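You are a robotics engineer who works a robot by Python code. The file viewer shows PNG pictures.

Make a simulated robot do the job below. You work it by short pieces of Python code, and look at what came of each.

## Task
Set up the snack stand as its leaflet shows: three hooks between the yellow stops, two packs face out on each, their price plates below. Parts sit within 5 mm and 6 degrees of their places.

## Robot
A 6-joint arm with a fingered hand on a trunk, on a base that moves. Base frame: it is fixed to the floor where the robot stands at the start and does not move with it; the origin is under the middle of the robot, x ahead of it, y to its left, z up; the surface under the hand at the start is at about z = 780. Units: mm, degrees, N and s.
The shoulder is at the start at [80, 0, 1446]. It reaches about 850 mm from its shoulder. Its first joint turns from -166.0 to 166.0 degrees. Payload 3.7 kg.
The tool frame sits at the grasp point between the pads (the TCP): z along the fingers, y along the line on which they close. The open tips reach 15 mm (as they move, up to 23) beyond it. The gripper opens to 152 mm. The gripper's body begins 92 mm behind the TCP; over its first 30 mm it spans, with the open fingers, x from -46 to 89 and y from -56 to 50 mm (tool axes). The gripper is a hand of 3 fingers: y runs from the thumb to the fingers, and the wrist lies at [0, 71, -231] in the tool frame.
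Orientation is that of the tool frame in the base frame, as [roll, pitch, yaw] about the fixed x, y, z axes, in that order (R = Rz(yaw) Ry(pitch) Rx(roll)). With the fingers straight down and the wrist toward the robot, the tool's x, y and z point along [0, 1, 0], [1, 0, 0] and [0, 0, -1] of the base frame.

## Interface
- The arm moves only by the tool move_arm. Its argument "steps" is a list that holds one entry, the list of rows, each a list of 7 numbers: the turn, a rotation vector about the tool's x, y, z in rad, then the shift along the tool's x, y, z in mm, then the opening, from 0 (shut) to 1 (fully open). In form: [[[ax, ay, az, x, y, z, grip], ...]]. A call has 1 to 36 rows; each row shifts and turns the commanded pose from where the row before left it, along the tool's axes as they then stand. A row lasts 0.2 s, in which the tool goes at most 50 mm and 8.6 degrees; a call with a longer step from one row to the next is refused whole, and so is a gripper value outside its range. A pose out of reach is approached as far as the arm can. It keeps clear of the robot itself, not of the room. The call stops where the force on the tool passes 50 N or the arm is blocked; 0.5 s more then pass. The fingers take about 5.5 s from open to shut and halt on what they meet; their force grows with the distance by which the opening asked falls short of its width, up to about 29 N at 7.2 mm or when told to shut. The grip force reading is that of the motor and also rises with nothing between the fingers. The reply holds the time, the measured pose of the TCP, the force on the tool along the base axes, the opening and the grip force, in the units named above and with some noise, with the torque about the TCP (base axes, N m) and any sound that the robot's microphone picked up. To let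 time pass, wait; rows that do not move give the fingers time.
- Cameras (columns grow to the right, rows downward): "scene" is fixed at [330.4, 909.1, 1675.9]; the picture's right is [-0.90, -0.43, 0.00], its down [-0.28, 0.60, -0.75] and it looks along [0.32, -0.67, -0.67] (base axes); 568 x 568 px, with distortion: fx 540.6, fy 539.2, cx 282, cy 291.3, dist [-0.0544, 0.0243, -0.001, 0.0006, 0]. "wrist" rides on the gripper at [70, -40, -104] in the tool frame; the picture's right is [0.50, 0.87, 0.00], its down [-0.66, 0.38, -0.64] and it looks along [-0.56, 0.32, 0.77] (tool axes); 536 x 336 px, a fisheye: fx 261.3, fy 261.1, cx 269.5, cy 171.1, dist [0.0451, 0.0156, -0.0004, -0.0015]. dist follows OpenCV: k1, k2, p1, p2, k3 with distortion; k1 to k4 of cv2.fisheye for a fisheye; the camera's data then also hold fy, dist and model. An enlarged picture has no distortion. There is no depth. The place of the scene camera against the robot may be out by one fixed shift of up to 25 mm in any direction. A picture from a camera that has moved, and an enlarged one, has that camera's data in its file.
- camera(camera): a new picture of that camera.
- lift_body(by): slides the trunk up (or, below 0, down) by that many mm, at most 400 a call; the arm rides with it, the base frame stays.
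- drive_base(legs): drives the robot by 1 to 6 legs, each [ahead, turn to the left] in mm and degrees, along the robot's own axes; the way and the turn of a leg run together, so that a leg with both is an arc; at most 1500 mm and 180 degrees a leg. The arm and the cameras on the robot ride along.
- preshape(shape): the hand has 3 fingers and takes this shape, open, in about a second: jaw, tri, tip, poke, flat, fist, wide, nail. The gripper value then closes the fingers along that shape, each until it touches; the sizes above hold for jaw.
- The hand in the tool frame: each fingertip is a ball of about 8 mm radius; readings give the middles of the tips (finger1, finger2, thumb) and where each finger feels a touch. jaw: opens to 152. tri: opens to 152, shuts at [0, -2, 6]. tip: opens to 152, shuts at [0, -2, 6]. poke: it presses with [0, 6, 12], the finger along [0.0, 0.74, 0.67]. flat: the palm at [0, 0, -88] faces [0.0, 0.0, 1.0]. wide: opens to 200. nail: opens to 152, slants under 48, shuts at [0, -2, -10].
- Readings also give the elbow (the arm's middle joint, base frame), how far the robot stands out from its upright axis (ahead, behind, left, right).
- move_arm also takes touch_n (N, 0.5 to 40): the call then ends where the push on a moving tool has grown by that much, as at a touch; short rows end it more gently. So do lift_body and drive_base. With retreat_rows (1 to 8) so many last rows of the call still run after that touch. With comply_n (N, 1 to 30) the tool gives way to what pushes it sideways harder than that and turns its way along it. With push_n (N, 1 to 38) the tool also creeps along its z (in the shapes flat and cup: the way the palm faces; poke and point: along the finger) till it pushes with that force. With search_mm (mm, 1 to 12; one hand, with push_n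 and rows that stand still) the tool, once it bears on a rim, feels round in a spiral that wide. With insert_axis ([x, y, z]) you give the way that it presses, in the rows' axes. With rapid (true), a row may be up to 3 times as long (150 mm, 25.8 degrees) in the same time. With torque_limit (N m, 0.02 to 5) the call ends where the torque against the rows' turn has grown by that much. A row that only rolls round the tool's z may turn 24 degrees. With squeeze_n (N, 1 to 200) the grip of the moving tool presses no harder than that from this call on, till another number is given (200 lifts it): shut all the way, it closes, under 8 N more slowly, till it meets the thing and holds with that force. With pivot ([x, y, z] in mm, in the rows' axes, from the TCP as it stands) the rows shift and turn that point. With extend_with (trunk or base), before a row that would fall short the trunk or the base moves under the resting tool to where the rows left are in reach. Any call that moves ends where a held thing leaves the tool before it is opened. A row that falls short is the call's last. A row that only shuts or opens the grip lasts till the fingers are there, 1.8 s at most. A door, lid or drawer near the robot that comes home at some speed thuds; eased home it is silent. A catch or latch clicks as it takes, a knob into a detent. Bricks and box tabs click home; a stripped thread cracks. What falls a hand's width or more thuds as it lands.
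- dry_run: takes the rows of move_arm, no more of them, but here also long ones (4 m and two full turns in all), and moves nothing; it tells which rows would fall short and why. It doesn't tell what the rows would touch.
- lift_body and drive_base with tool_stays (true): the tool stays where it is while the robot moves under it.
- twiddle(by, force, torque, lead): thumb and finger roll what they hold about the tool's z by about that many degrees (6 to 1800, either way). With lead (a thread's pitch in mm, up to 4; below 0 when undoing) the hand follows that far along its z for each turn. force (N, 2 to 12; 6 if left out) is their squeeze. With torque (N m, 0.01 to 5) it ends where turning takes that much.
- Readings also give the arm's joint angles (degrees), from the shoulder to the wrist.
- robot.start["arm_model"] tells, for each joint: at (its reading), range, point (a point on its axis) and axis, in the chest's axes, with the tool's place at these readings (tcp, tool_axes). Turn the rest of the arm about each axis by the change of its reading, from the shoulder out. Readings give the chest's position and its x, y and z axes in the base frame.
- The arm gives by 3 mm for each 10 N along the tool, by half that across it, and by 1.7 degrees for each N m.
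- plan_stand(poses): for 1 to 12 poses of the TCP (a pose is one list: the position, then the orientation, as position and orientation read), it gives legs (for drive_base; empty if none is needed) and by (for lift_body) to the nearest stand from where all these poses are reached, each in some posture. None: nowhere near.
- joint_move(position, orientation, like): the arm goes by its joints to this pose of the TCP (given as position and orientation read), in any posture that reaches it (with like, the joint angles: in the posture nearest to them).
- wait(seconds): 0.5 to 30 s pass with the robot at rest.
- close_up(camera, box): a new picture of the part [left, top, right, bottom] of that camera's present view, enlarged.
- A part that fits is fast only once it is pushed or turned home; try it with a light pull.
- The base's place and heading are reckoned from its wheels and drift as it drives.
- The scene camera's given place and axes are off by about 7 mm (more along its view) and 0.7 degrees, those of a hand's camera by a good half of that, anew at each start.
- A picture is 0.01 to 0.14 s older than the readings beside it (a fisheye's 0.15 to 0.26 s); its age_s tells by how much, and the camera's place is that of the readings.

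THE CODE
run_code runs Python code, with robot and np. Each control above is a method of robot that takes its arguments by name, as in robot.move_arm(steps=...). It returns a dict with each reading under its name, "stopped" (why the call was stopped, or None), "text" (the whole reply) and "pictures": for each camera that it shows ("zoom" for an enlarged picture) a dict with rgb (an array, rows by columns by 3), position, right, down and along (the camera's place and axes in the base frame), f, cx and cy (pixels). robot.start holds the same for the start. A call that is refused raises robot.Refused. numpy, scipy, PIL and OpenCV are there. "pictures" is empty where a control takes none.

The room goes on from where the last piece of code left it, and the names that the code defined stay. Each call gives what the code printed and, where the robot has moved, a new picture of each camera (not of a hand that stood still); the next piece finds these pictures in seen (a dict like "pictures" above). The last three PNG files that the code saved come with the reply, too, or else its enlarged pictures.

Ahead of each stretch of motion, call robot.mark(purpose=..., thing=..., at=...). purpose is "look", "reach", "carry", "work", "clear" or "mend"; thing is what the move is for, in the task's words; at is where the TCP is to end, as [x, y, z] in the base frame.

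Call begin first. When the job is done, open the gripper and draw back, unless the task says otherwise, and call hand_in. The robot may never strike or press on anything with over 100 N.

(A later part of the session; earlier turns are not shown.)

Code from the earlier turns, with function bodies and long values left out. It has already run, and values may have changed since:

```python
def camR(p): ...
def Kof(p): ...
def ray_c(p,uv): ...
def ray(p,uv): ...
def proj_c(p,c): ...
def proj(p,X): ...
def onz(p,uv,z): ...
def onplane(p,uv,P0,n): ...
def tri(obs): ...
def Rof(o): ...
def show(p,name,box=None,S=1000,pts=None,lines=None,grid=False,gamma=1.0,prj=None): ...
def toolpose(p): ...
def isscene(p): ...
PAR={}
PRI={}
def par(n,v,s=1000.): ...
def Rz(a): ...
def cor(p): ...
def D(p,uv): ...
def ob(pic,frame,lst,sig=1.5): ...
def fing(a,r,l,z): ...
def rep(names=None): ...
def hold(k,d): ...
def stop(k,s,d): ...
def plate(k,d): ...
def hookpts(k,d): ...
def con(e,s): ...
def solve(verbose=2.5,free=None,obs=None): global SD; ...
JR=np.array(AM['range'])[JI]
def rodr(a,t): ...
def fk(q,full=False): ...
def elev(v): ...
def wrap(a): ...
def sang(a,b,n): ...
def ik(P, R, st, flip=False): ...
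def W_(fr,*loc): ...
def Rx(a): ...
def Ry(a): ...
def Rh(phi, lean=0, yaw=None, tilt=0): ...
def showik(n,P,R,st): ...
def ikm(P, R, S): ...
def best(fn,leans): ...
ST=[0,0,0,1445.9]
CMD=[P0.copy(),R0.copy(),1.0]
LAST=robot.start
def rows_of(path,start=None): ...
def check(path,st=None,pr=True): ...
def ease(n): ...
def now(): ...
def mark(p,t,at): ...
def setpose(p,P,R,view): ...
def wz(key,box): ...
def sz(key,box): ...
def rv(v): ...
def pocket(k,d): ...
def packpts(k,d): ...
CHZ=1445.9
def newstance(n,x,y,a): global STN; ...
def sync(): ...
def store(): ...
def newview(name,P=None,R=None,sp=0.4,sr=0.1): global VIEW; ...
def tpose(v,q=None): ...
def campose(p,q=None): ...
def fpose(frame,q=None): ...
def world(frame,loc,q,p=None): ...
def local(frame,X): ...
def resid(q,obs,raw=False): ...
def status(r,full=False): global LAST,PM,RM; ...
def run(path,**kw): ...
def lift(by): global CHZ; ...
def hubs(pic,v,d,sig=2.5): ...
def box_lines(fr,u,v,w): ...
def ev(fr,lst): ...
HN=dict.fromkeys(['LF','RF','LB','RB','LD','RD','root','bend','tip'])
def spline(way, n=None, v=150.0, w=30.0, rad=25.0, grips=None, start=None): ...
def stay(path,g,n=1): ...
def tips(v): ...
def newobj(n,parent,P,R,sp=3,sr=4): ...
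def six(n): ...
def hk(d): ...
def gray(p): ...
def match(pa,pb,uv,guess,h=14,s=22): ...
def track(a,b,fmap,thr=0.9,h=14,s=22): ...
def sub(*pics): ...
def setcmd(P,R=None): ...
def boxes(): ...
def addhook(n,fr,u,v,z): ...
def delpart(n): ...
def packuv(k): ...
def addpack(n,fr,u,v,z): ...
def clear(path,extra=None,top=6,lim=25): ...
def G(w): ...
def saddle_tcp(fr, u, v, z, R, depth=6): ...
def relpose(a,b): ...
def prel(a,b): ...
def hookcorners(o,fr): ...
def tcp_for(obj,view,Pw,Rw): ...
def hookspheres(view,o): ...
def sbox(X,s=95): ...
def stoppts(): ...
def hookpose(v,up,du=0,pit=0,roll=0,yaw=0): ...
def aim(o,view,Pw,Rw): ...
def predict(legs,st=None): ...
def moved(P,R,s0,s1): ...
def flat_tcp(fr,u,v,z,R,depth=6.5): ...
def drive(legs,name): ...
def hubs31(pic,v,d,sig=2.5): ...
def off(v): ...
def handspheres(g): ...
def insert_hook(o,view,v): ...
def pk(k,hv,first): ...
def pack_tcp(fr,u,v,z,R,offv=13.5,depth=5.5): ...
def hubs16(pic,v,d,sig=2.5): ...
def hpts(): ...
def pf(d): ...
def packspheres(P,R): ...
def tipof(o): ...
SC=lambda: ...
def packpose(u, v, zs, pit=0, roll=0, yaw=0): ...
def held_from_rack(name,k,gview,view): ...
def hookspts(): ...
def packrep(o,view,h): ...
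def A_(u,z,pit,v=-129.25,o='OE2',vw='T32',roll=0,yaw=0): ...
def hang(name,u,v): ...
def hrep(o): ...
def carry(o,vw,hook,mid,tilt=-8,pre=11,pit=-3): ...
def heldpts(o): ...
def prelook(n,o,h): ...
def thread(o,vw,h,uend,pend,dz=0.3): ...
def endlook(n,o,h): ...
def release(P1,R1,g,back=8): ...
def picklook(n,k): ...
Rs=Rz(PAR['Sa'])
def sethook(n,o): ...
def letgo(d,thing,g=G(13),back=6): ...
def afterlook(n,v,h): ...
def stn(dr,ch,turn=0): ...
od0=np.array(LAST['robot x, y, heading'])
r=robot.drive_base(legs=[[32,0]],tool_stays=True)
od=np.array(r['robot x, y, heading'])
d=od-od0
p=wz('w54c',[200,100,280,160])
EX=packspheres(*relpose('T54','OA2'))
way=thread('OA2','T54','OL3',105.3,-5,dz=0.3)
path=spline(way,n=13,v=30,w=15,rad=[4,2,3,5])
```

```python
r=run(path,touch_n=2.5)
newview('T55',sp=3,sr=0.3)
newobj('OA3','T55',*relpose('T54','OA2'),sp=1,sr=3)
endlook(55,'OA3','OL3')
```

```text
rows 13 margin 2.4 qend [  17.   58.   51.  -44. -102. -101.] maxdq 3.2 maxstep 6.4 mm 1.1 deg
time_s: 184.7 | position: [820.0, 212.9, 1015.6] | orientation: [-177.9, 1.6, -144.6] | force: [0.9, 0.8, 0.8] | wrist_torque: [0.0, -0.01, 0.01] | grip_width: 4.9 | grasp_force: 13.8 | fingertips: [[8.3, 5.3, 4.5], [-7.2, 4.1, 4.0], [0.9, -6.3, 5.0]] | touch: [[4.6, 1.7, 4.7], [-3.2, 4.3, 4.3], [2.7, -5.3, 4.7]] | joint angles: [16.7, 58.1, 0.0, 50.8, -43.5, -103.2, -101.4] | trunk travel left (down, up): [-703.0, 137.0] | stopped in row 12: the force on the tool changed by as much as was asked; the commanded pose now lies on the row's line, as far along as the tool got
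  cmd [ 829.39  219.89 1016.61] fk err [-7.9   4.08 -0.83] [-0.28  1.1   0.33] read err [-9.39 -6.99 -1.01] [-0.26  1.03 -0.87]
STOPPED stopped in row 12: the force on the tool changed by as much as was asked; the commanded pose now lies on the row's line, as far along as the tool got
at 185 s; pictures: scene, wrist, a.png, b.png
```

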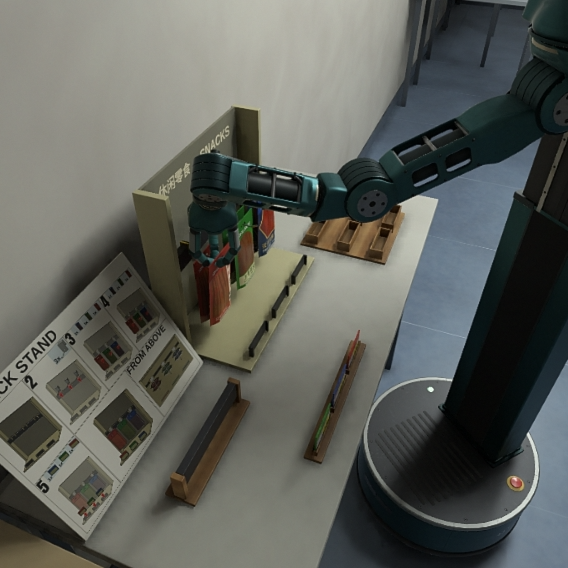

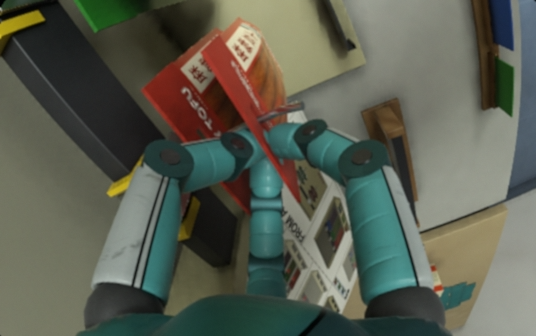

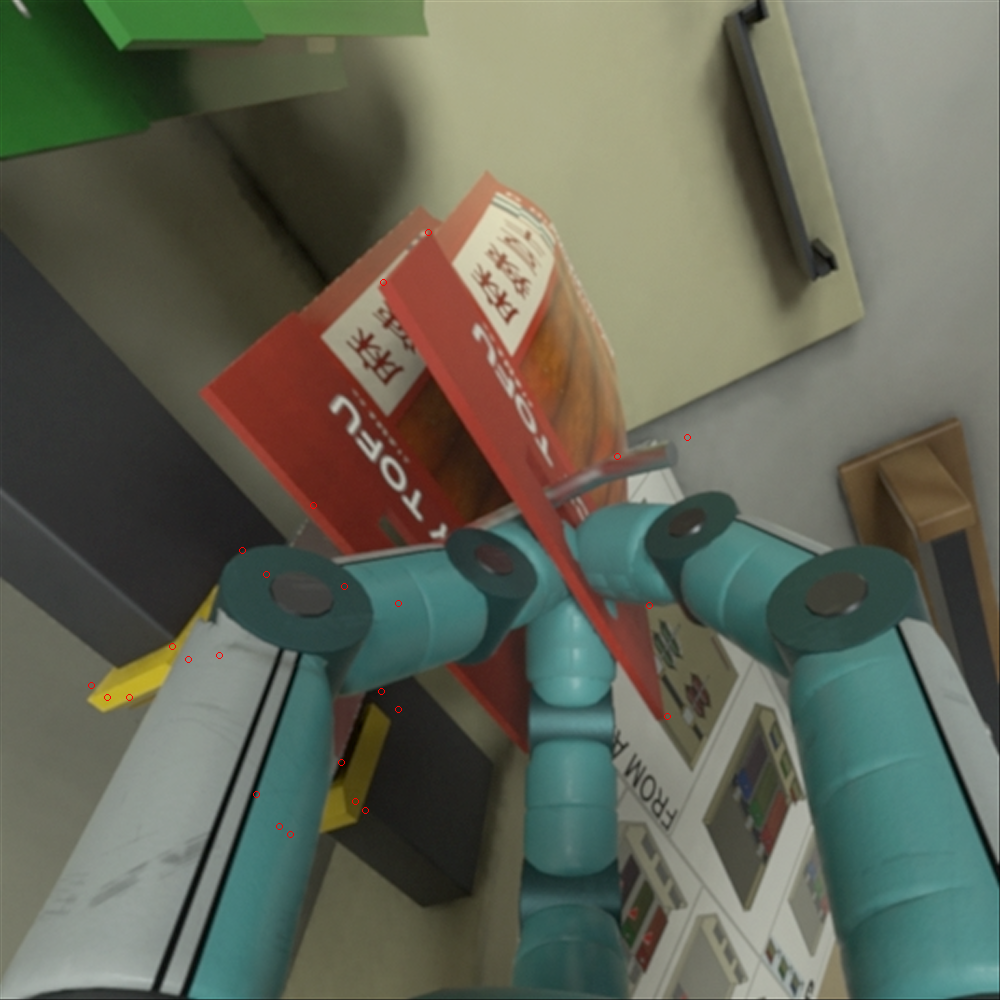

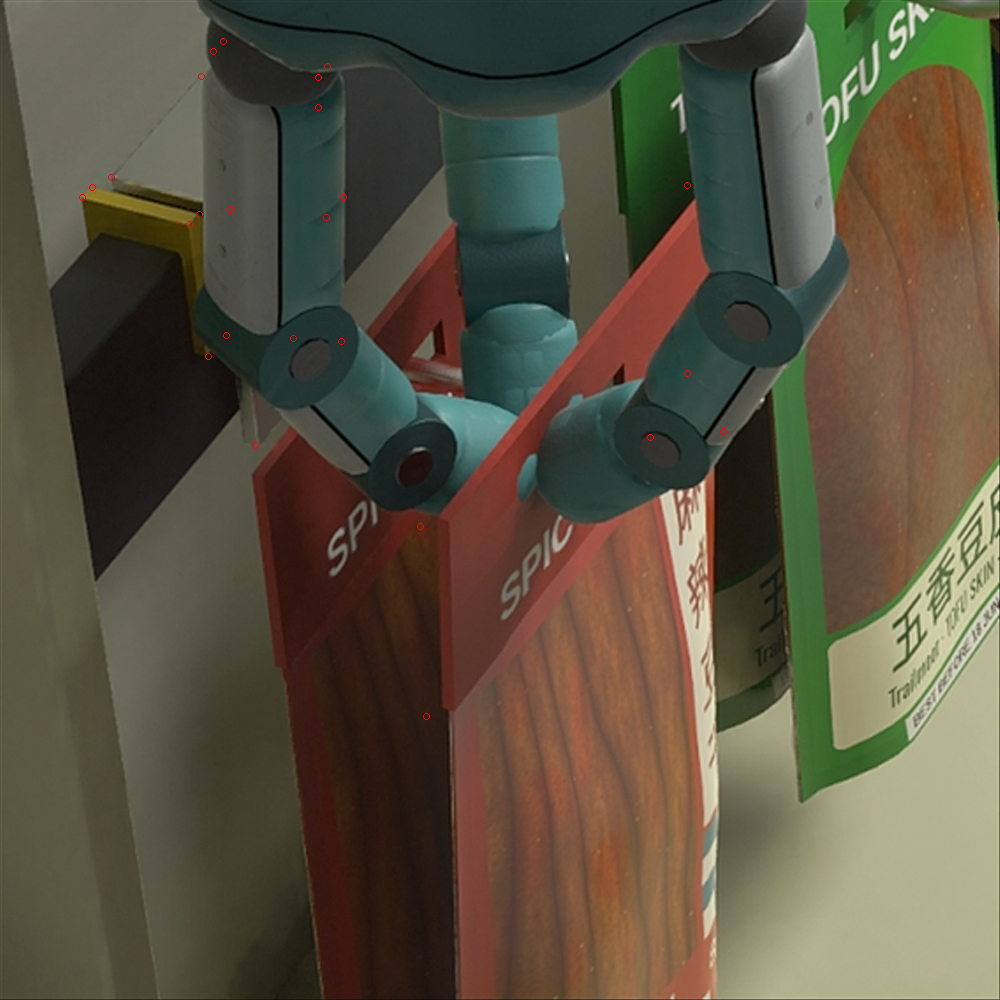

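```python
hang('OF5',129.5,128.4)
ob('w55a','OL3',hk(dict(tip=(670,455),bend=(600,474))))
ob('w55a','S',stop('L',-1,dict(TBO=(86,698)))+stop('L',1,dict(BI=(372,704),BO=(391,719)))+[('(hu0,hp+hw,tb+hh)',(839,268)),('(hu1,hp+hw,tb+hh)',(813,281)),('(0,Wd,tb)',(865,317))])
ob('w55a','OA3',pf(dict(TR=(386,282),bTR=(375,289),BR=(431,231),TL=(667,716),bTL=(659,720))))
ob('w55a','OF5',pf(dict(TR=(208,387),bTR=(200,392),BR=(294,312))))
ob('hand55','OA3',pf(dict(TL=(449,519),bTL=(437,516),BL=(456,711),bBL=(444,708),sTR=(624,362))))
ob('hand55','OF5',pf(dict(TL=(264,477),bTL=(251,474),BL=(287,668),bBL=(275,665))))
solve(free=six('T55')+six('OA3')+six('OF5'),obs=sub('w55a','hand55'))
packrep('OA3','T55','OL3');print(off('T55'),[PAR['T55_'+a] for a in 'abc'], 'pivot',local('S',W_('OA3',0,0,-PAR['slt'])));hrep('OF5')
print(local('S',tips('T55')))
```

```text
rms 0.8622222847201783
OA3 in S [ 95.22 129.26 241.17] rpy [ 0.19 -3.66 -0.35]
slot [ 96.2  129.3  225.76] tip [ 71.81 128.   229.2 ]
[[-6.15 13.71 -9.04]
 [ 7.66 20.87 -9.04]
 [ 6.25  7.75 -9.71]]
[-4.12 -2.38  0.65] [-0.16684605530648905, 0.09803988691554744, -0.11700418747559663] pivot [ 95.98 129.29 229.29]
OF5 in S [128.92 128.34 239.69] rpy [-0.48 -1.14  0.33]
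slot [129.23 128.22 224.25]
[[ 89.74 143.03 231.8 ]
 [103.56 150.11 232.71]
 [102.12 136.99 231.91]]
at 185 s; pictures: none, as the robot has not moved
```

```python
A_=lambda u,v,z,pit:aim('OA3','T55',*packpose(u,v,z,pit))
path=spline([A_(99,129.1,224.7,-4),A_(106,128.8,223.9,-4.5)],n=5,v=30,w=15,rad=2)
r=run(path,touch_n=4)
newview('T56',sp=3,sr=0.3)
newobj('OA4','T56',*relpose('T55','OA3'),sp=1,sr=3)
endlook(56,'OA4','OL3')
```

```text
rows 5 margin 11.9 qend [  17.   59.   48.  -44. -101. -100.] maxdq 1.1 maxstep 2.9 mm 0.3 deg
time_s: 186.4 | position: [828.0, 213.9, 1012.8] | orientation: [-177.3, 2.5, -144.0] | force: [-3.0, 2.7, 0.5] | wrist_torque: [0.0, 0.05, -0.01] | grip_width: 4.5 | grasp_force: 13.9 | fingertips: [[8.3, 5.3, 4.5], [-7.2, 4.1, 4.0], [0.9, -6.3, 5.0]] | touch: [[4.3, 2.3, 4.8], [-3.5, 4.0, 3.3], [3.2, -3.3, 5.1]] | joint angles: [17.0, 58.6, 0.0, 48.8, -43.6, -100.7, -100.4] | trunk travel left (down, up): [-703.0, 137.0]
  cmd [ 831.04  224.36 1013.92] fk err [-0.56 -0.24 -1.26] [ 0.22 -0.29  0.24] read err [ -3.04 -10.46  -1.12] [ 0.18 -0.3  -0.95]
at 186 s; pictures: scene, wrist, a.png, b.png
```

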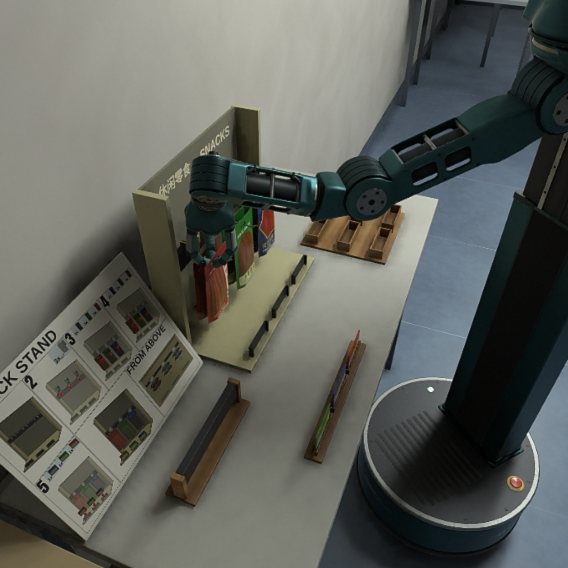

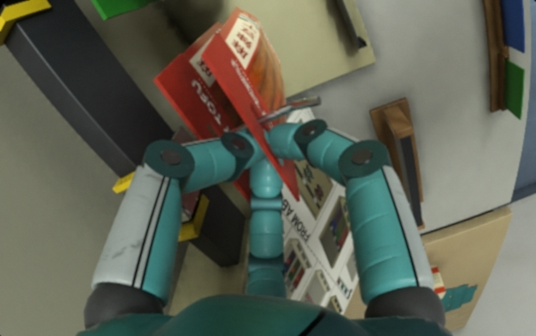

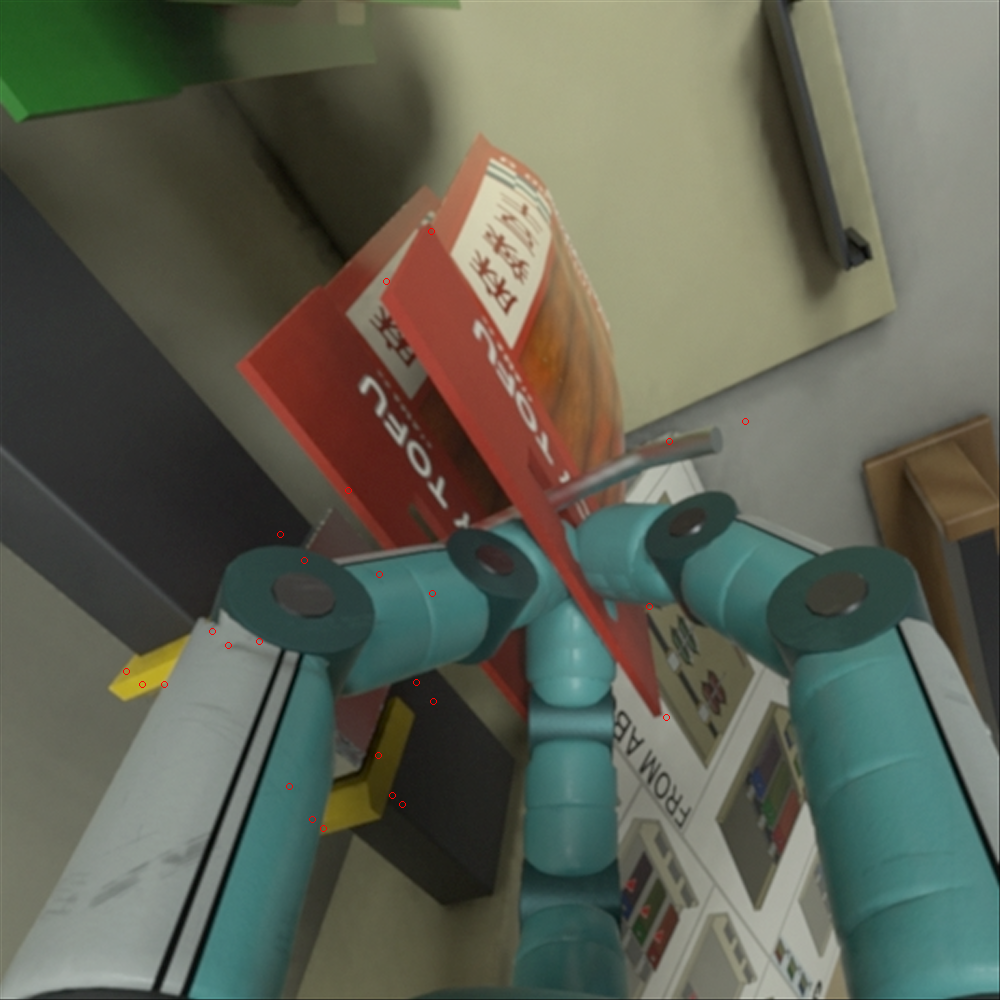

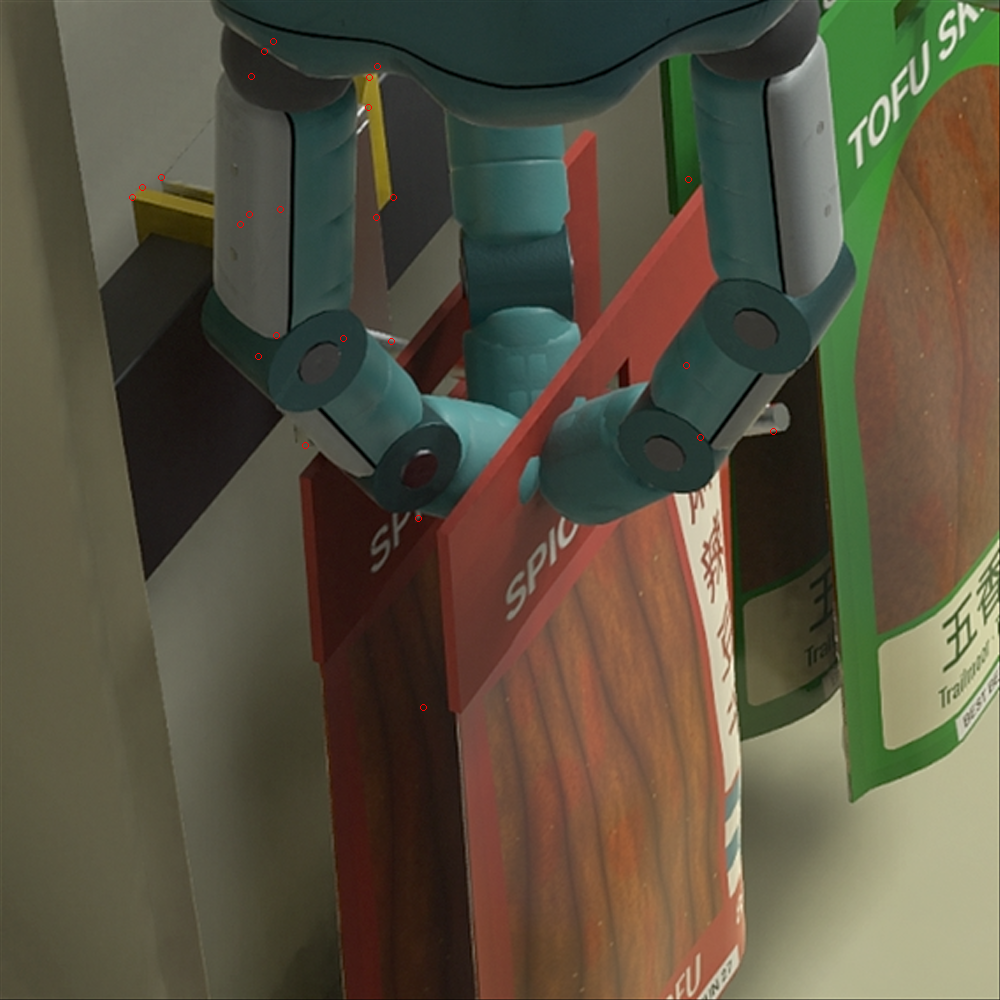

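```python
hang('OF6',129.5,128.4);newobj('OL4','S',*relpose('S','OL3'),sp=[0.7,1,0.4],sr=[0.7,1.5,3])
ob('w56a','OL4',hk(dict(tip=(716,439),bend=(638,459),RD=(329,507))))
ob('w56a','S',stop('L',-1,dict(TBO=(107,687)))+stop('L',1,dict(BI=(398,697),BO=(416,713)))+[('(hu0,hp+hw,tb+hh)',(874,259)),('(hu1,hp+hw,tb+hh)',(847,271)),('(0,Wd,tb)',(897,310))])
ob('w56a','OA4',pf(dict(TR=(388,292),bTR=(378,298),BR=(429,224),TL=(663,715),bTL=(655,719))))
ob('w56a','OF6',pf(dict(TR=(245,360),bTR=(236,366),BR=(317,284))))
ob('hand56','OA4',pf(dict(TL=(450,535),bTL=(438,532),BL=(461,713),bBL=(449,710),sTR=(629,355))))
ob('hand56','OF6',pf(dict(TR=(597,135),bTR=(586,132),TL=(313,477),bTL=(301,474),BL=(325,663),bBL=(313,660))))
ob('hand56','OL4',hk(dict(tip=(781,417))))
solve(free=six('T56')+six('OA4')+six('OF6')+six('OL4'),obs=sub('w56a','hand56'))
packrep('OA4','T56','OL4');print(off('T56'), 'pivot',local('S',W_('OA4',0,0,-PAR['slt'])));hrep('OF6');prel('S','OL4')
print(local('S',tips('T56')));print(local('S',ev('OL4',hk(HN)))[-3:])
```

```text
rms 1.0221006205888874
OA4 in S [103.2  130.22 239.24] rpy [-3.31 -4.63 -0.91]
slot [104.43 129.31 223.87] tip [ 71.5  126.04 230.81]
[[ -6.4   13.37  -9.43]
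 [  7.27  20.79  -8.92]
 [  6.11   7.7  -10.4 ]]
[-5.72 -1.88 -0.52] pivot [104.15 129.52 227.39]
OF6 in S [128.21 128.04 239.78] rpy [-1.32 -4.37 -1.01]
slot [129.38 127.66 224.39]
OL4 in S [159.64 127.95 262.84] rpy [-0.3  -0.45  1.14]
[[ 97.85 143.11 228.56]
 [111.58 150.32 229.75]
 [110.28 137.19 228.94]]
[[149.46 127.55 225.97]
 [ 84.76 126.27 225.43]
 [ 71.5  126.04 230.81]]
at 186 s; pictures: none, as the robot has not moved
```

```python
P0=CMD[0].copy();R1=CMD[1].copy()
seq=[([0.6,0.8,0.3],0),([1.2,1.3,0.6],G(8)),([1.2,2.8,1.2],G(8)),([1.0,5.0,2.8],G(8)),([0.8,6.2,6],G(9)),([0.6,6.8,12],G(10)),([0,7,21],G(12)),([-3,7,30],G(14)),([-5,7,34],G(15))]
path=[(P0+Rs@d,R1,g) for d,g in seq]
clear([(P+off('T56')*0+(fpose('T56')[0]-P0),R,g) for P,R,g in path])
mark('clear','second red pack',path[-1][0])
r=run(path)
afterlook(57,130,'OL3')
```

```text
clear: hungF:-5.4(f20@0), HLpeg:-4.3(th0@1), HLtip:5.0(f10@1), stopLr:7.8(th1@0), postL:8.5(f21@0), HL:8.9(th1@0)
rows 9 margin 9.8 qend [  16.   61.   51.  -45. -105. -103.] maxdq 2.3 maxstep 9.5 mm 0.0 deg
time_s: 189.2 | position: [823.8, 218.7, 1045.5] | orientation: [-177.2, 2.6, -144.0] | force: [-0.2, -0.6, -0.6] | wrist_torque: [0.01, 0.03, 0.01] | grip_width: 15.9 | grasp_force: 0.0 | fingertips: [[13.3, 7.7, 5.6], [-12.4, 8.3, 5.7], [0.1, -15.0, 5.7]] | joint angles: [16.1, 60.7, 0.0, 51.4, -44.6, -104.6, -103.1] | trunk travel left (down, up): [-703.0, 137.0]
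  cmd [ 825.46  230.89 1047.92] fk err [ 0.59  0.56 -2.48] [ 0.18 -0.41  0.23] read err [ -1.66 -12.19  -2.42] [ 0.16 -0.44 -0.95]
at 189 s; pictures: scene, wrist, a.png, b.png
```

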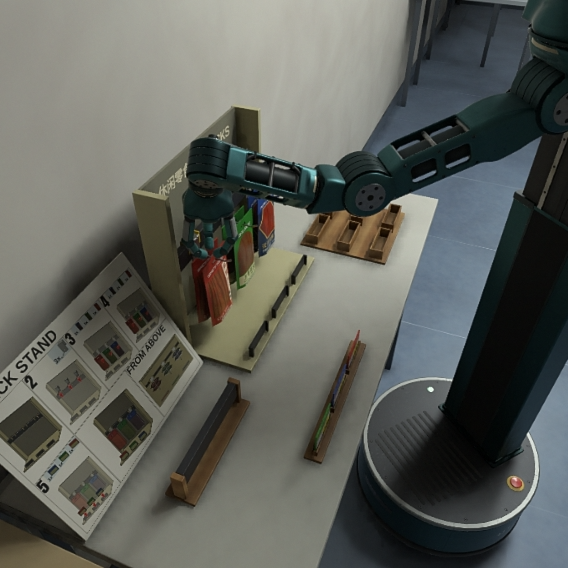

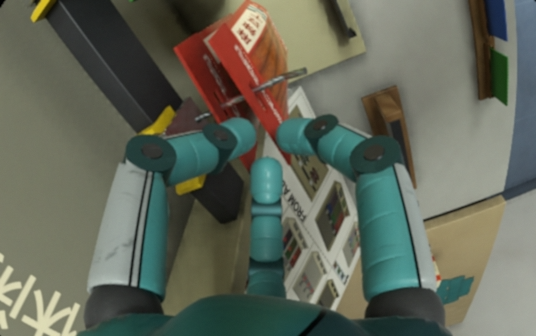

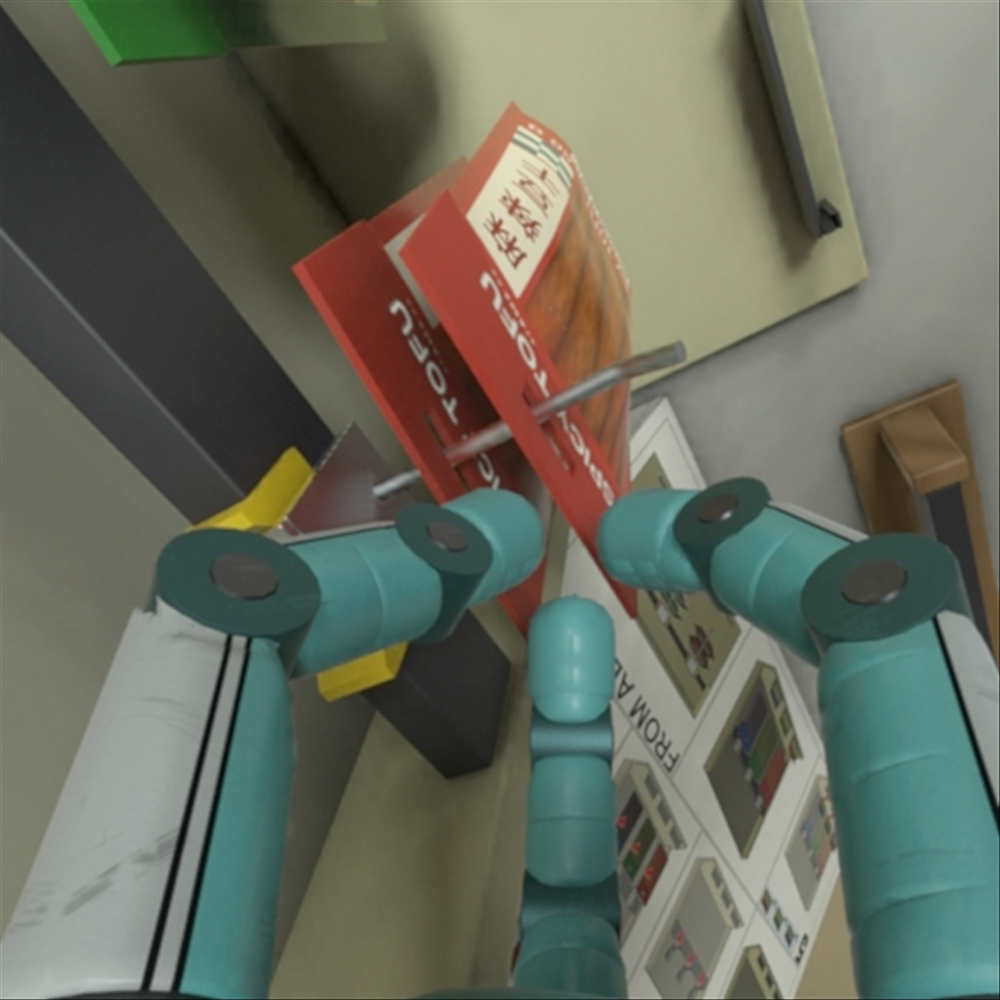

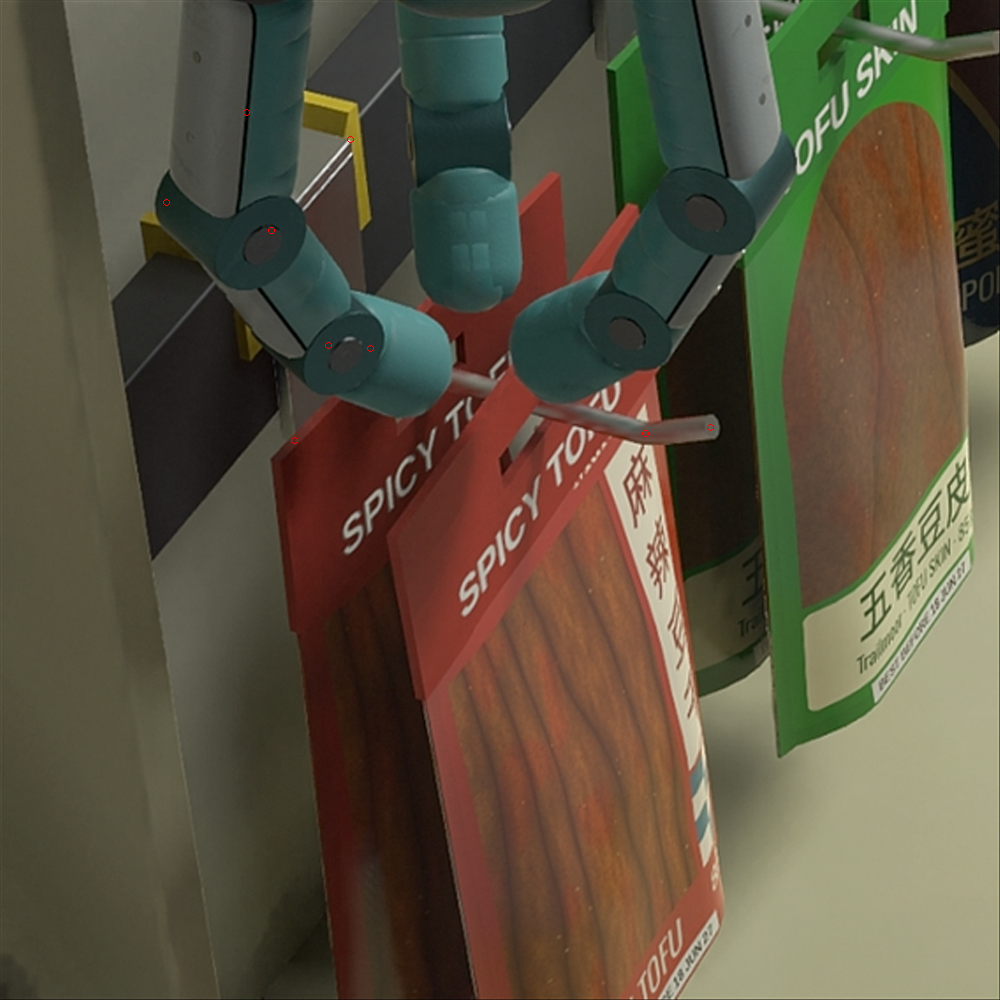

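```python
hang('OF7',129.5,128.4);hang('OAA',105,131)
newobj('OL5','S',*relpose('S','OL3'),sp=[0.3,0.5,0.2],sr=[0.3,0.5,1])
for a in 'xyz': PRI['T57_'+a]=(PAR['T56_'+a],2)
ob('w57a','OL5',hk(dict(tip=(681,352),bend=(619,371),RD=(354,423),root=(376,493))))
ob('w57a','S',stop('L',-1,dict(BO=(293,446),BI=(314,470)))+[('(hu0,hp+hw,tb+hh)',(843,226)),('(hu1,hp+hw,tb+hh)',(819,238)),('(0,Wd,tb)',(869,276))])
ob('w57a','OAA',pf(dict(TR=(407,247),bTR=(398,252),BR=(447,189),TL=(638,617),bTL=(631,620))))
ob('w57a','OF7',pf(dict(TR=(300,262),bTR=(291,267),BR=(362,219))))
ob('hand57','OAA',pf(dict(TR=(640,208),bTR=(629,204),TL=(398,534),bTL=(387,531),BL=(425,701),bBL=(414,698))))
ob('hand57','OF7',pf(dict(TR=(561,175),bTR=(551,171),TL=(282,459),bTL=(271,456),BL=(299,633),bBL=(289,630))))
solve(free=six('T57')+six('OAA')+six('OF7')+six('OL5'),obs=sub('w57a','hand57'))
hrep('OAA');hrep('OF7');prel('S','OL5');print(off('T57'));print(local('S',ev('OL5',hk(HN)))[-3:])
```

```text
rms 0.914838212869333
OAA in S [106.38 134.98 238.5 ] rpy [-3.38  0.28 -0.42]
slot [106.3  134.07 223.09]
OF7 in S [129.22 128.27 239.41] rpy [ 0.47 -1.33 -4.26]
slot [129.58 128.37 223.97]
OL5 in S [159.43 128.21 262.47] rpy [ 0.06 -1.15 -0.11]
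[-3.17 -2.4  -1.41]
[[149.7  128.26 225.48]
 [ 85.   128.39 224.14]
 [ 71.67 128.41 229.36]]
at 189 s; pictures: none, as the robot has not moved
```

```python
addpack('hungA','S',106.3,134.5,239.5)
Rk=Rh(120,0,PAR['Sa'],0)
Pk=pack_tcp('S',106.9,134.5,240,Rk,offv=-28,depth=4.5)
ow=fpose('T57')[0]-CMD[0];print(ow)
path=spline([(Pk-ow+[0,3,26],Rk),(Pk-ow,Rk)],v=60,rad=[12,5],grips=G(15))
check(path);clear([(P+ow,R,g) for P,R,g in path[1:]]);print(np.array([local('S',x[0]+ow) for x in path]))
```

```text
[-3.17 -2.4  -1.41]
rows 8 margin 8.1 qend [  21.   58.   53.  -42. -105. -106.] maxdq 1.3 maxstep 11.4 mm 1.1 deg
  clear: hungF:-1.4(f20@6), HLpeg:1.5(f20@6), hungA:1.6(th0@6), postL:9.3(f21@0), stopLl:10.6(f21@6), HL:10.8(f21@6)
[[105.19 146.74 266.77]
 [105.97 139.77 266.77]
 [107.08 129.91 266.78]
 [108.34 118.62 266.61]
 [109.2  109.62 260.45]
 [109.2  107.63 250.59]
 [109.13 106.81 243.49]
 [109.1  106.5  240.8 ]]
at 189 s; pictures: none, as the robot has not moved
```

```python
mark('mend','second red pack',Pk)
Pk=Pk+[0,0,0.7]
path=spline([(Pk-ow+[0,2,26],Rk),(Pk-ow,Rk)],v=55,rad=[12,5],grips=G(15))
r=run(path)
newview('T58',sp=3,sr=0.3)
for a in 'xyz': PAR['T58_'+a]=PAR['T57_'+a]
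pts=np.vstack([heldpts('OAA'),heldpts('OF7'),ev('OL5',hk(HN)),stoppts()])
p=wz('w58a',[100,20,400,290]);show(cor(p),'a.png',gamma=0.8,pts=pts)
p=sz('hand58',sbox(W_('S',115,130,215),80));show(cor(p),'b.png',gamma=0.8,pts=pts)
```

```text
rows 8 margin 8.0 qend [  21.   58.   53.  -42. -105. -106.] maxdq 1.4 maxstep 11.5 mm 1.1 deg
time_s: 191.2 | position: [832.3, 176.9, 1020.6] | orientation: [-179.6, 0.4, -146.2] | force: [-0.4, 0.3, 0.6] | wrist_torque: [0.02, 0.0, 0.01] | grip_width: 15.9 | grasp_force: 0.0 | fingertips: [[13.3, 7.7, 5.6], [-12.4, 8.3, 5.7], [0.1, -15.0, 5.7]] | touch: [-, [-27.9, 9.2, 2.1], -] | joint angles: [21.1, 58.3, 0.0, 52.2, -41.9, -104.0, -104.8] | trunk travel left (down, up): [-703.0, 137.0]
  cmd [ 833.37  188.54 1022.66] fk err [ 2.63  0.21 -0.83] [-0.17 -0.51 -0.23] read err [ -1.07 -11.64  -2.06] [-0.1  -0.56 -1.19]
at 191 s; pictures: scene, wrist, a.png, b.png
```

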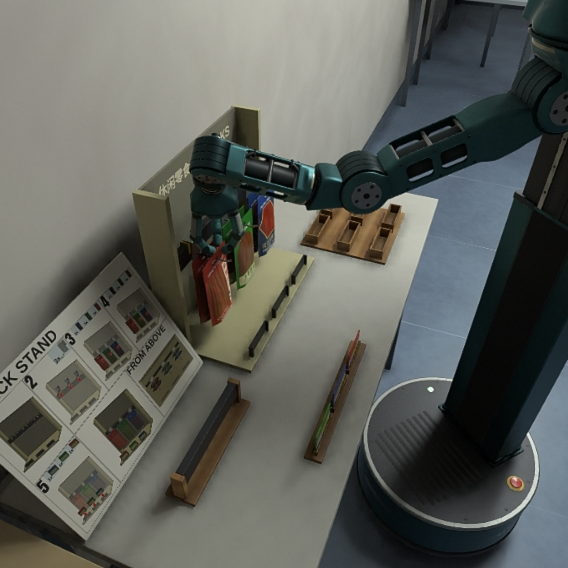

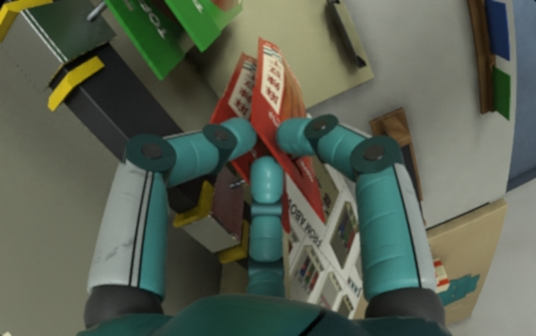

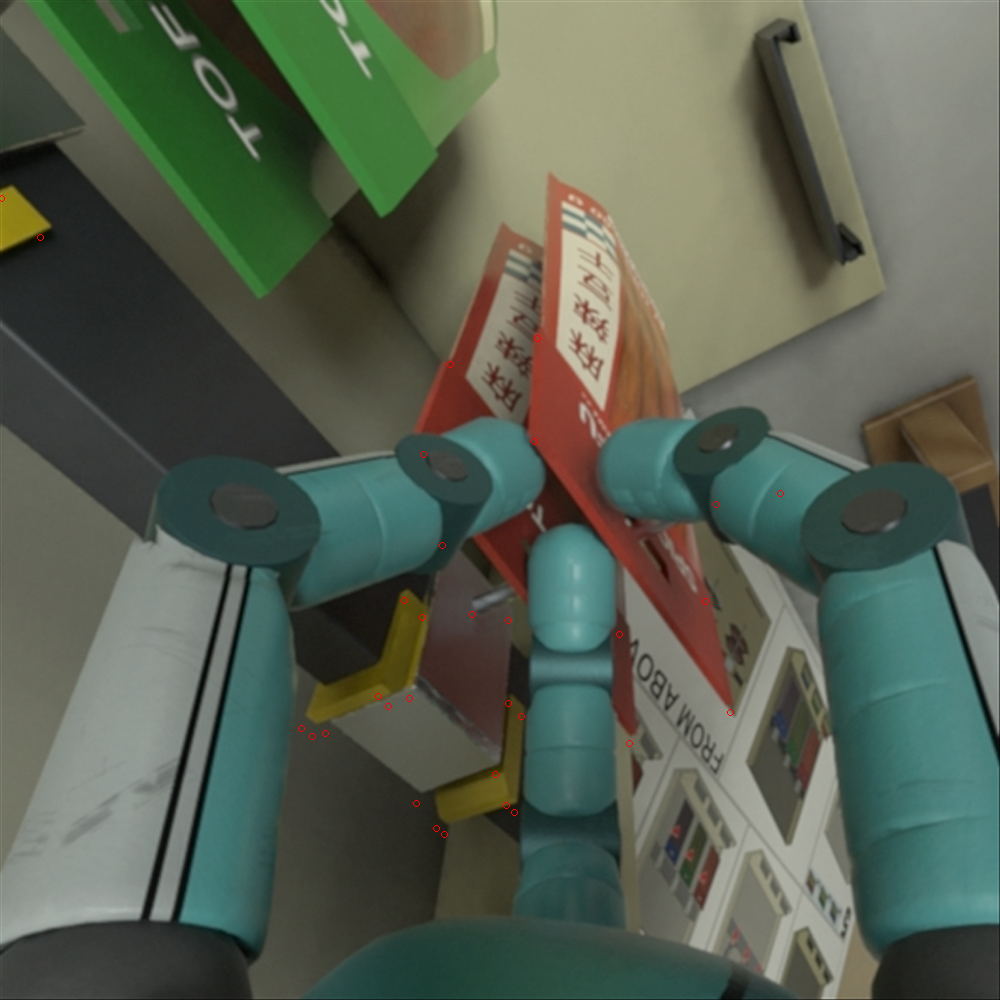

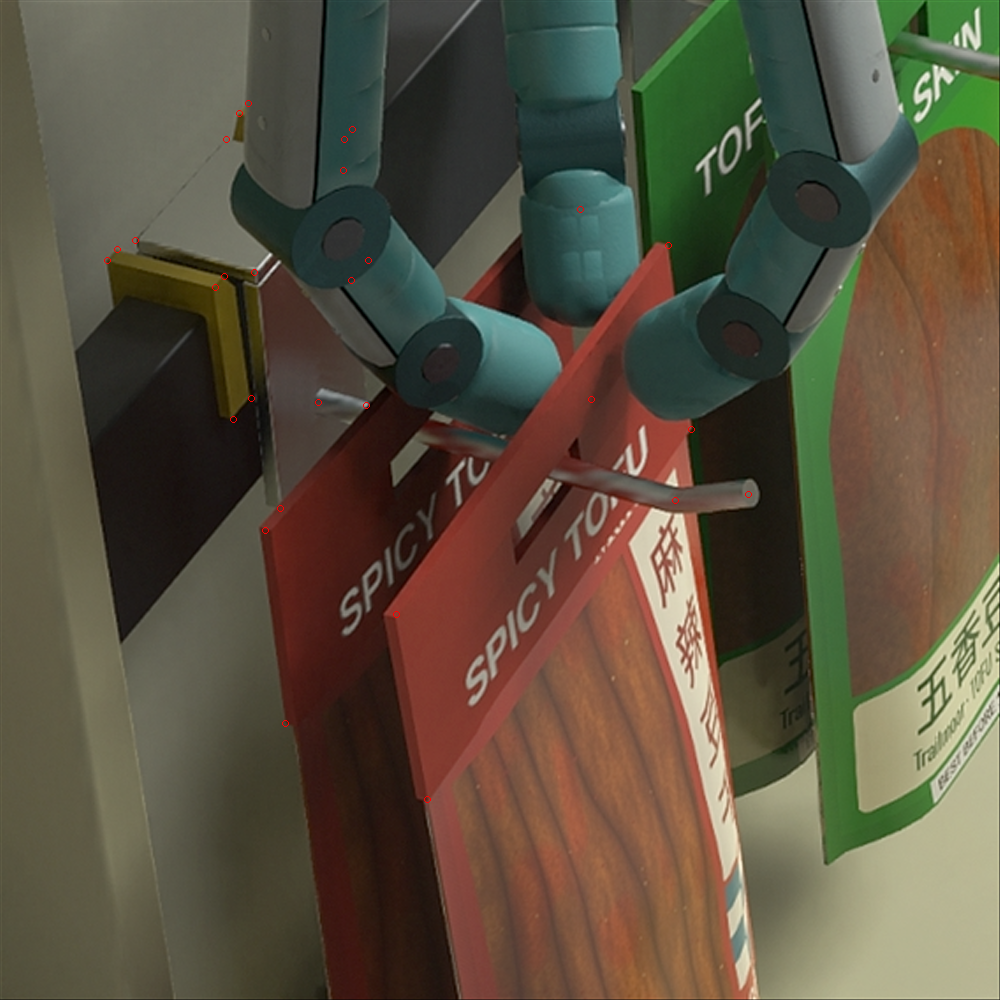

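```python
hang('OF8',129.5,128.4)
for a in 'xyz': PRI['T58_'+a]=(PAR['T57_'+a],2)
ob('w58a','OL5',hk(dict(root=(475,606),LB=(425,794),LF=(501,763),RF=(416,685))))
ob('w58a','S',stop('L',-1,dict(BO=(407,590),BI=(426,608),TBO=(306,714)))+stop('M',1,dict(BO=(53,228),BI=(12,185)))+[('(hu0,hp+hw,tb+hh)',(865,252)),('(hu1,hp+hw,tb+hh)',(840,265)),('(0,Wd,tb)',(886,291))])
ob('w58a','OAA',pf(dict(TL=(733,709),BR=(539,333))),sig=3)
solve(free=six('T58'),obs=sub('w58a'))
print(off('T58'),[PAR['T58_'+a] for a in 'abc']);print(local('OAA',tips('T58')));print(local('S',tips('T58')))
```

```text
rms 1.9062928097855434
   w58a (kb,kw,0) [425. 794.] [-3.44 -1.76]
[-2.   -1.65  0.56] [-0.18740514824277574, -0.23203690976650732, -0.17546586113744475]
[[-11.18 -27.79  -2.38]
 [ 10.72 -14.35  -1.55]
 [ 11.66 -40.73  -3.  ]]
[[ 94.99 107.18 237.82]
 [116.99 120.49 237.75]
 [117.73  94.05 237.85]]
at 191 s; pictures: none, as the robot has not moved
```

```python
P0=CMD[0].copy();R1=CMD[1].copy()
path=[(P0+Rs@[-0.6,0,-0.8],R1,G(10)),(P0+Rs@[-1.2,0,-2.0],R1,G(5)),(P0+Rs@[-1.2,0,-2.0],R1,0)]
r=run(path,squeeze_n=10)
newview('T59',sp=3,sr=0.3)
def inherit(a,b):
    for k in 'xyz': PAR[f'{a}_{k}']=PAR[f'{b}_{k}'];PRI[f'{a}_{k}']=(PAR[f'{b}_{k}'],2)
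    for k in 'abc': PAR[f'{a}_{k}']=PAR[f'{b}_{k}'];PRI[f'{a}_{k}']=(PAR[f'{b}_{k}'],0.25)
inherit('T59','T58')
p=wz('w59a',[100,20,400,290]);show(cor(p),'a.png',gamma=0.7,pts=pts)
p=sz('hand59',sbox(W_('S',115,130,215),80));show(cor(p),'b.png',gamma=0.7,pts=pts)
```

```text
rows 3 margin 10.1 qend [  21.   58.   54.  -42. -105. -106.] maxdq 0.2 maxstep 1.3 mm 0.0 deg
time_s: 192.4 | position: [831.2, 176.1, 1020.1] | orientation: [-179.6, 0.4, -146.3] | force: [-0.3, 0.6, 0.5] | wrist_torque: [0.01, -0.01, -0.01] | grip_width: 12.2 | grasp_force: 10.2 | fingertips: [[9.6, 5.2, 3.8], [-7.0, 4.0, 2.9], [0.2, -8.9, 2.5]] | touch: [[3.8, 1.7, 3.8], [-2.1, 4.8, 3.2], [3.5, -5.1, 3.0]] | joint angles: [21.0, 57.7, 0.0, 53.1, -41.9, -104.2, -104.9] | trunk travel left (down, up): [-703.0, 137.0]
  cmd [ 832.17  188.44 1020.66] fk err [ 1.94  0.49 -0.76] [-0.08 -0.56 -0.18] read err [ -0.97 -12.34  -0.56] [-0.1  -0.56 -1.29]
at 192 s; pictures: scene, wrist, a.png, b.png
```

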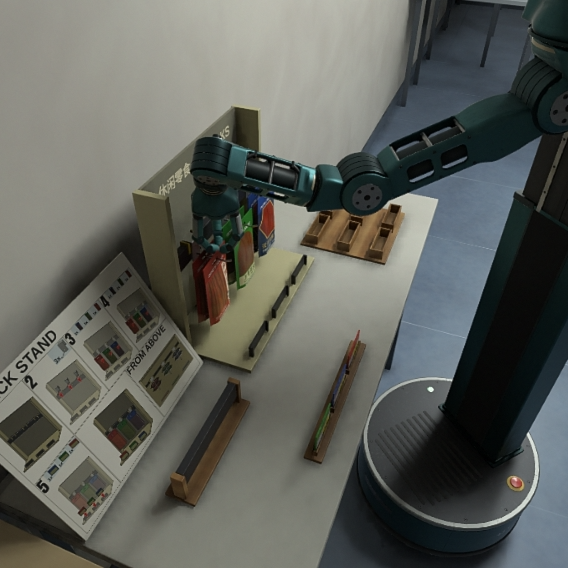

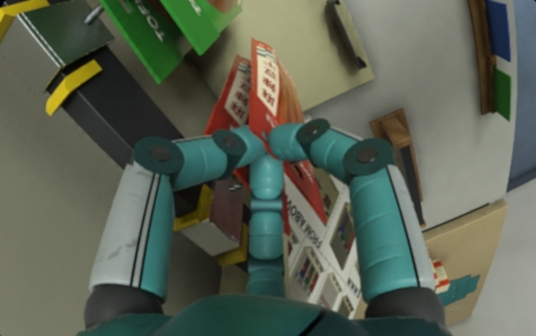

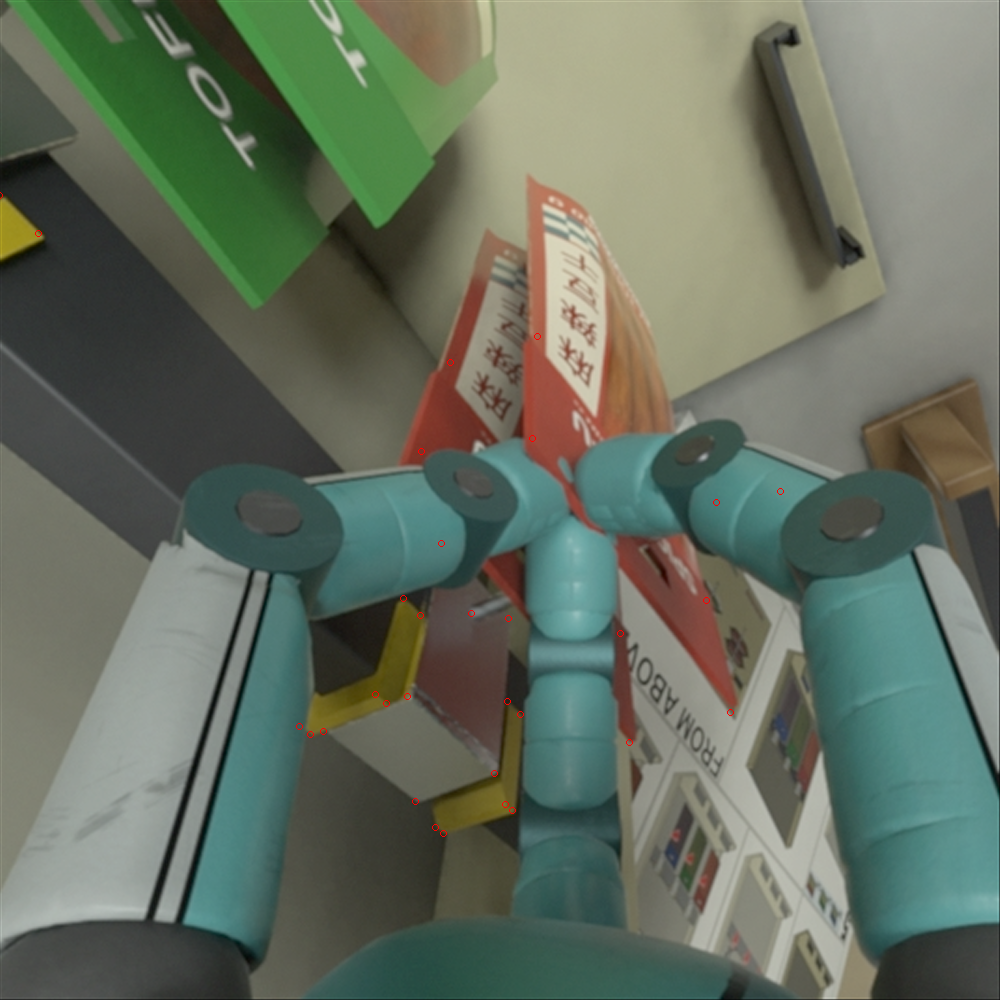

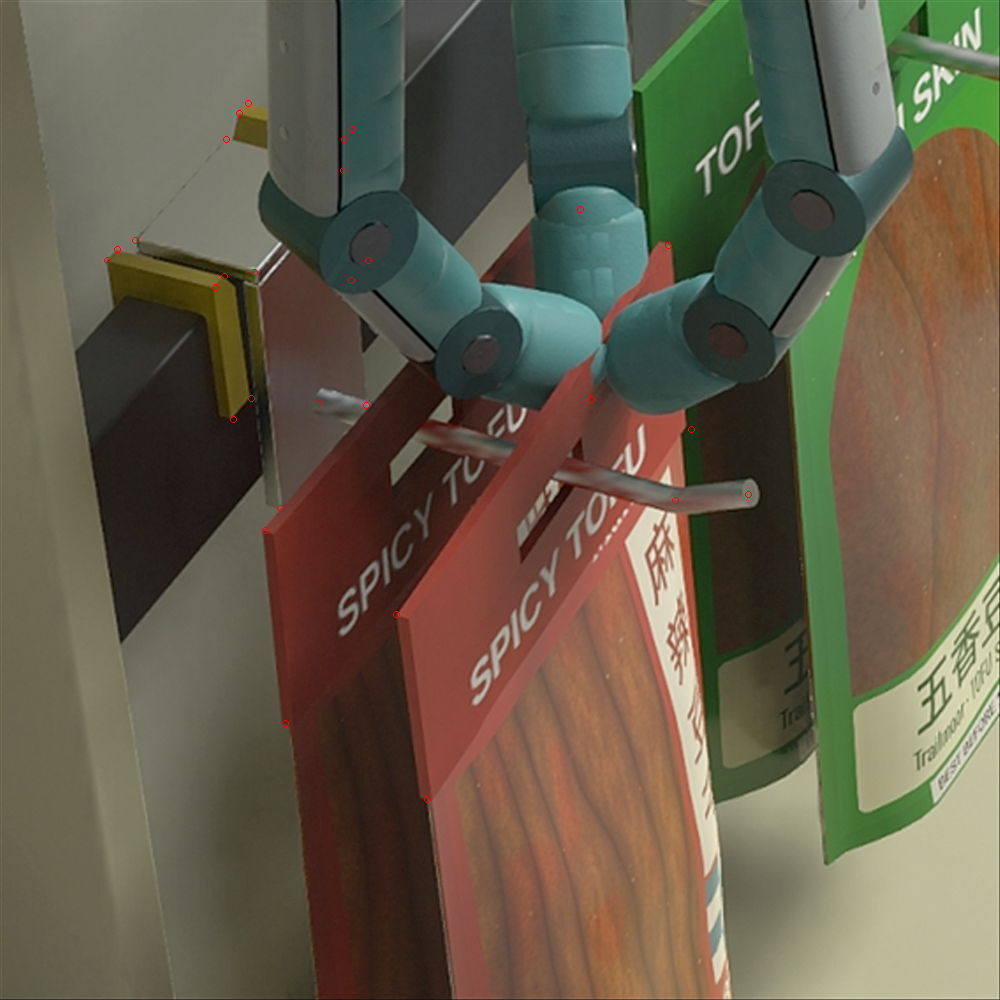

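```python
P0=CMD[0].copy()
path=spline([(P0+Rs@[0,-5.5,-0.8],R1)],n=4)
r=run(path,touch_n=4)
newview('T60',sp=3,sr=0.3);inherit('T60','T58')
p=wz('w60a',[100,20,400,290]);show(cor(p),'a.png',gamma=0.7)
p=sz('hand60',sbox(W_('S',115,130,215),80));show(cor(p),'b.png',gamma=0.7,pts=pts)
```

```text
rows 4 margin 9.9 qend [  22.   57.   55.  -42. -105. -106.] maxdq 0.5 maxstep 1.9 mm 0.0 deg
time_s: 193.6 | position: [831.2, 172.3, 1019.0] | orientation: [-179.5, 0.2, -146.3] | force: [-0.6, 0.3, 1.0] | wrist_torque: [0.01, 0.0, -0.03] | grip_width: 12.2 | grasp_force: 9.9 | fingertips: [[9.6, 5.2, 3.8], [-7.0, 4.0, 2.9], [0.2, -8.9, 2.5]] | touch: [[4.1, 2.7, 4.2], [-2.1, 5.0, 3.7], [1.9, -4.9, 2.1]] | joint angles: [21.5, 57.0, 0.0, 54.4, -41.9, -104.4, -105.7] | trunk travel left (down, up): [-703.0, 137.0]
  cmd [ 832.65  182.96 1019.86] fk err [ 1.69  0.39 -1.05] [-0.1  -0.49 -0.2 ] read err [ -1.45 -10.66  -0.86] [-0.3  -0.45 -1.29]
at 194 s; pictures: scene, wrist, a.png, b.png
```

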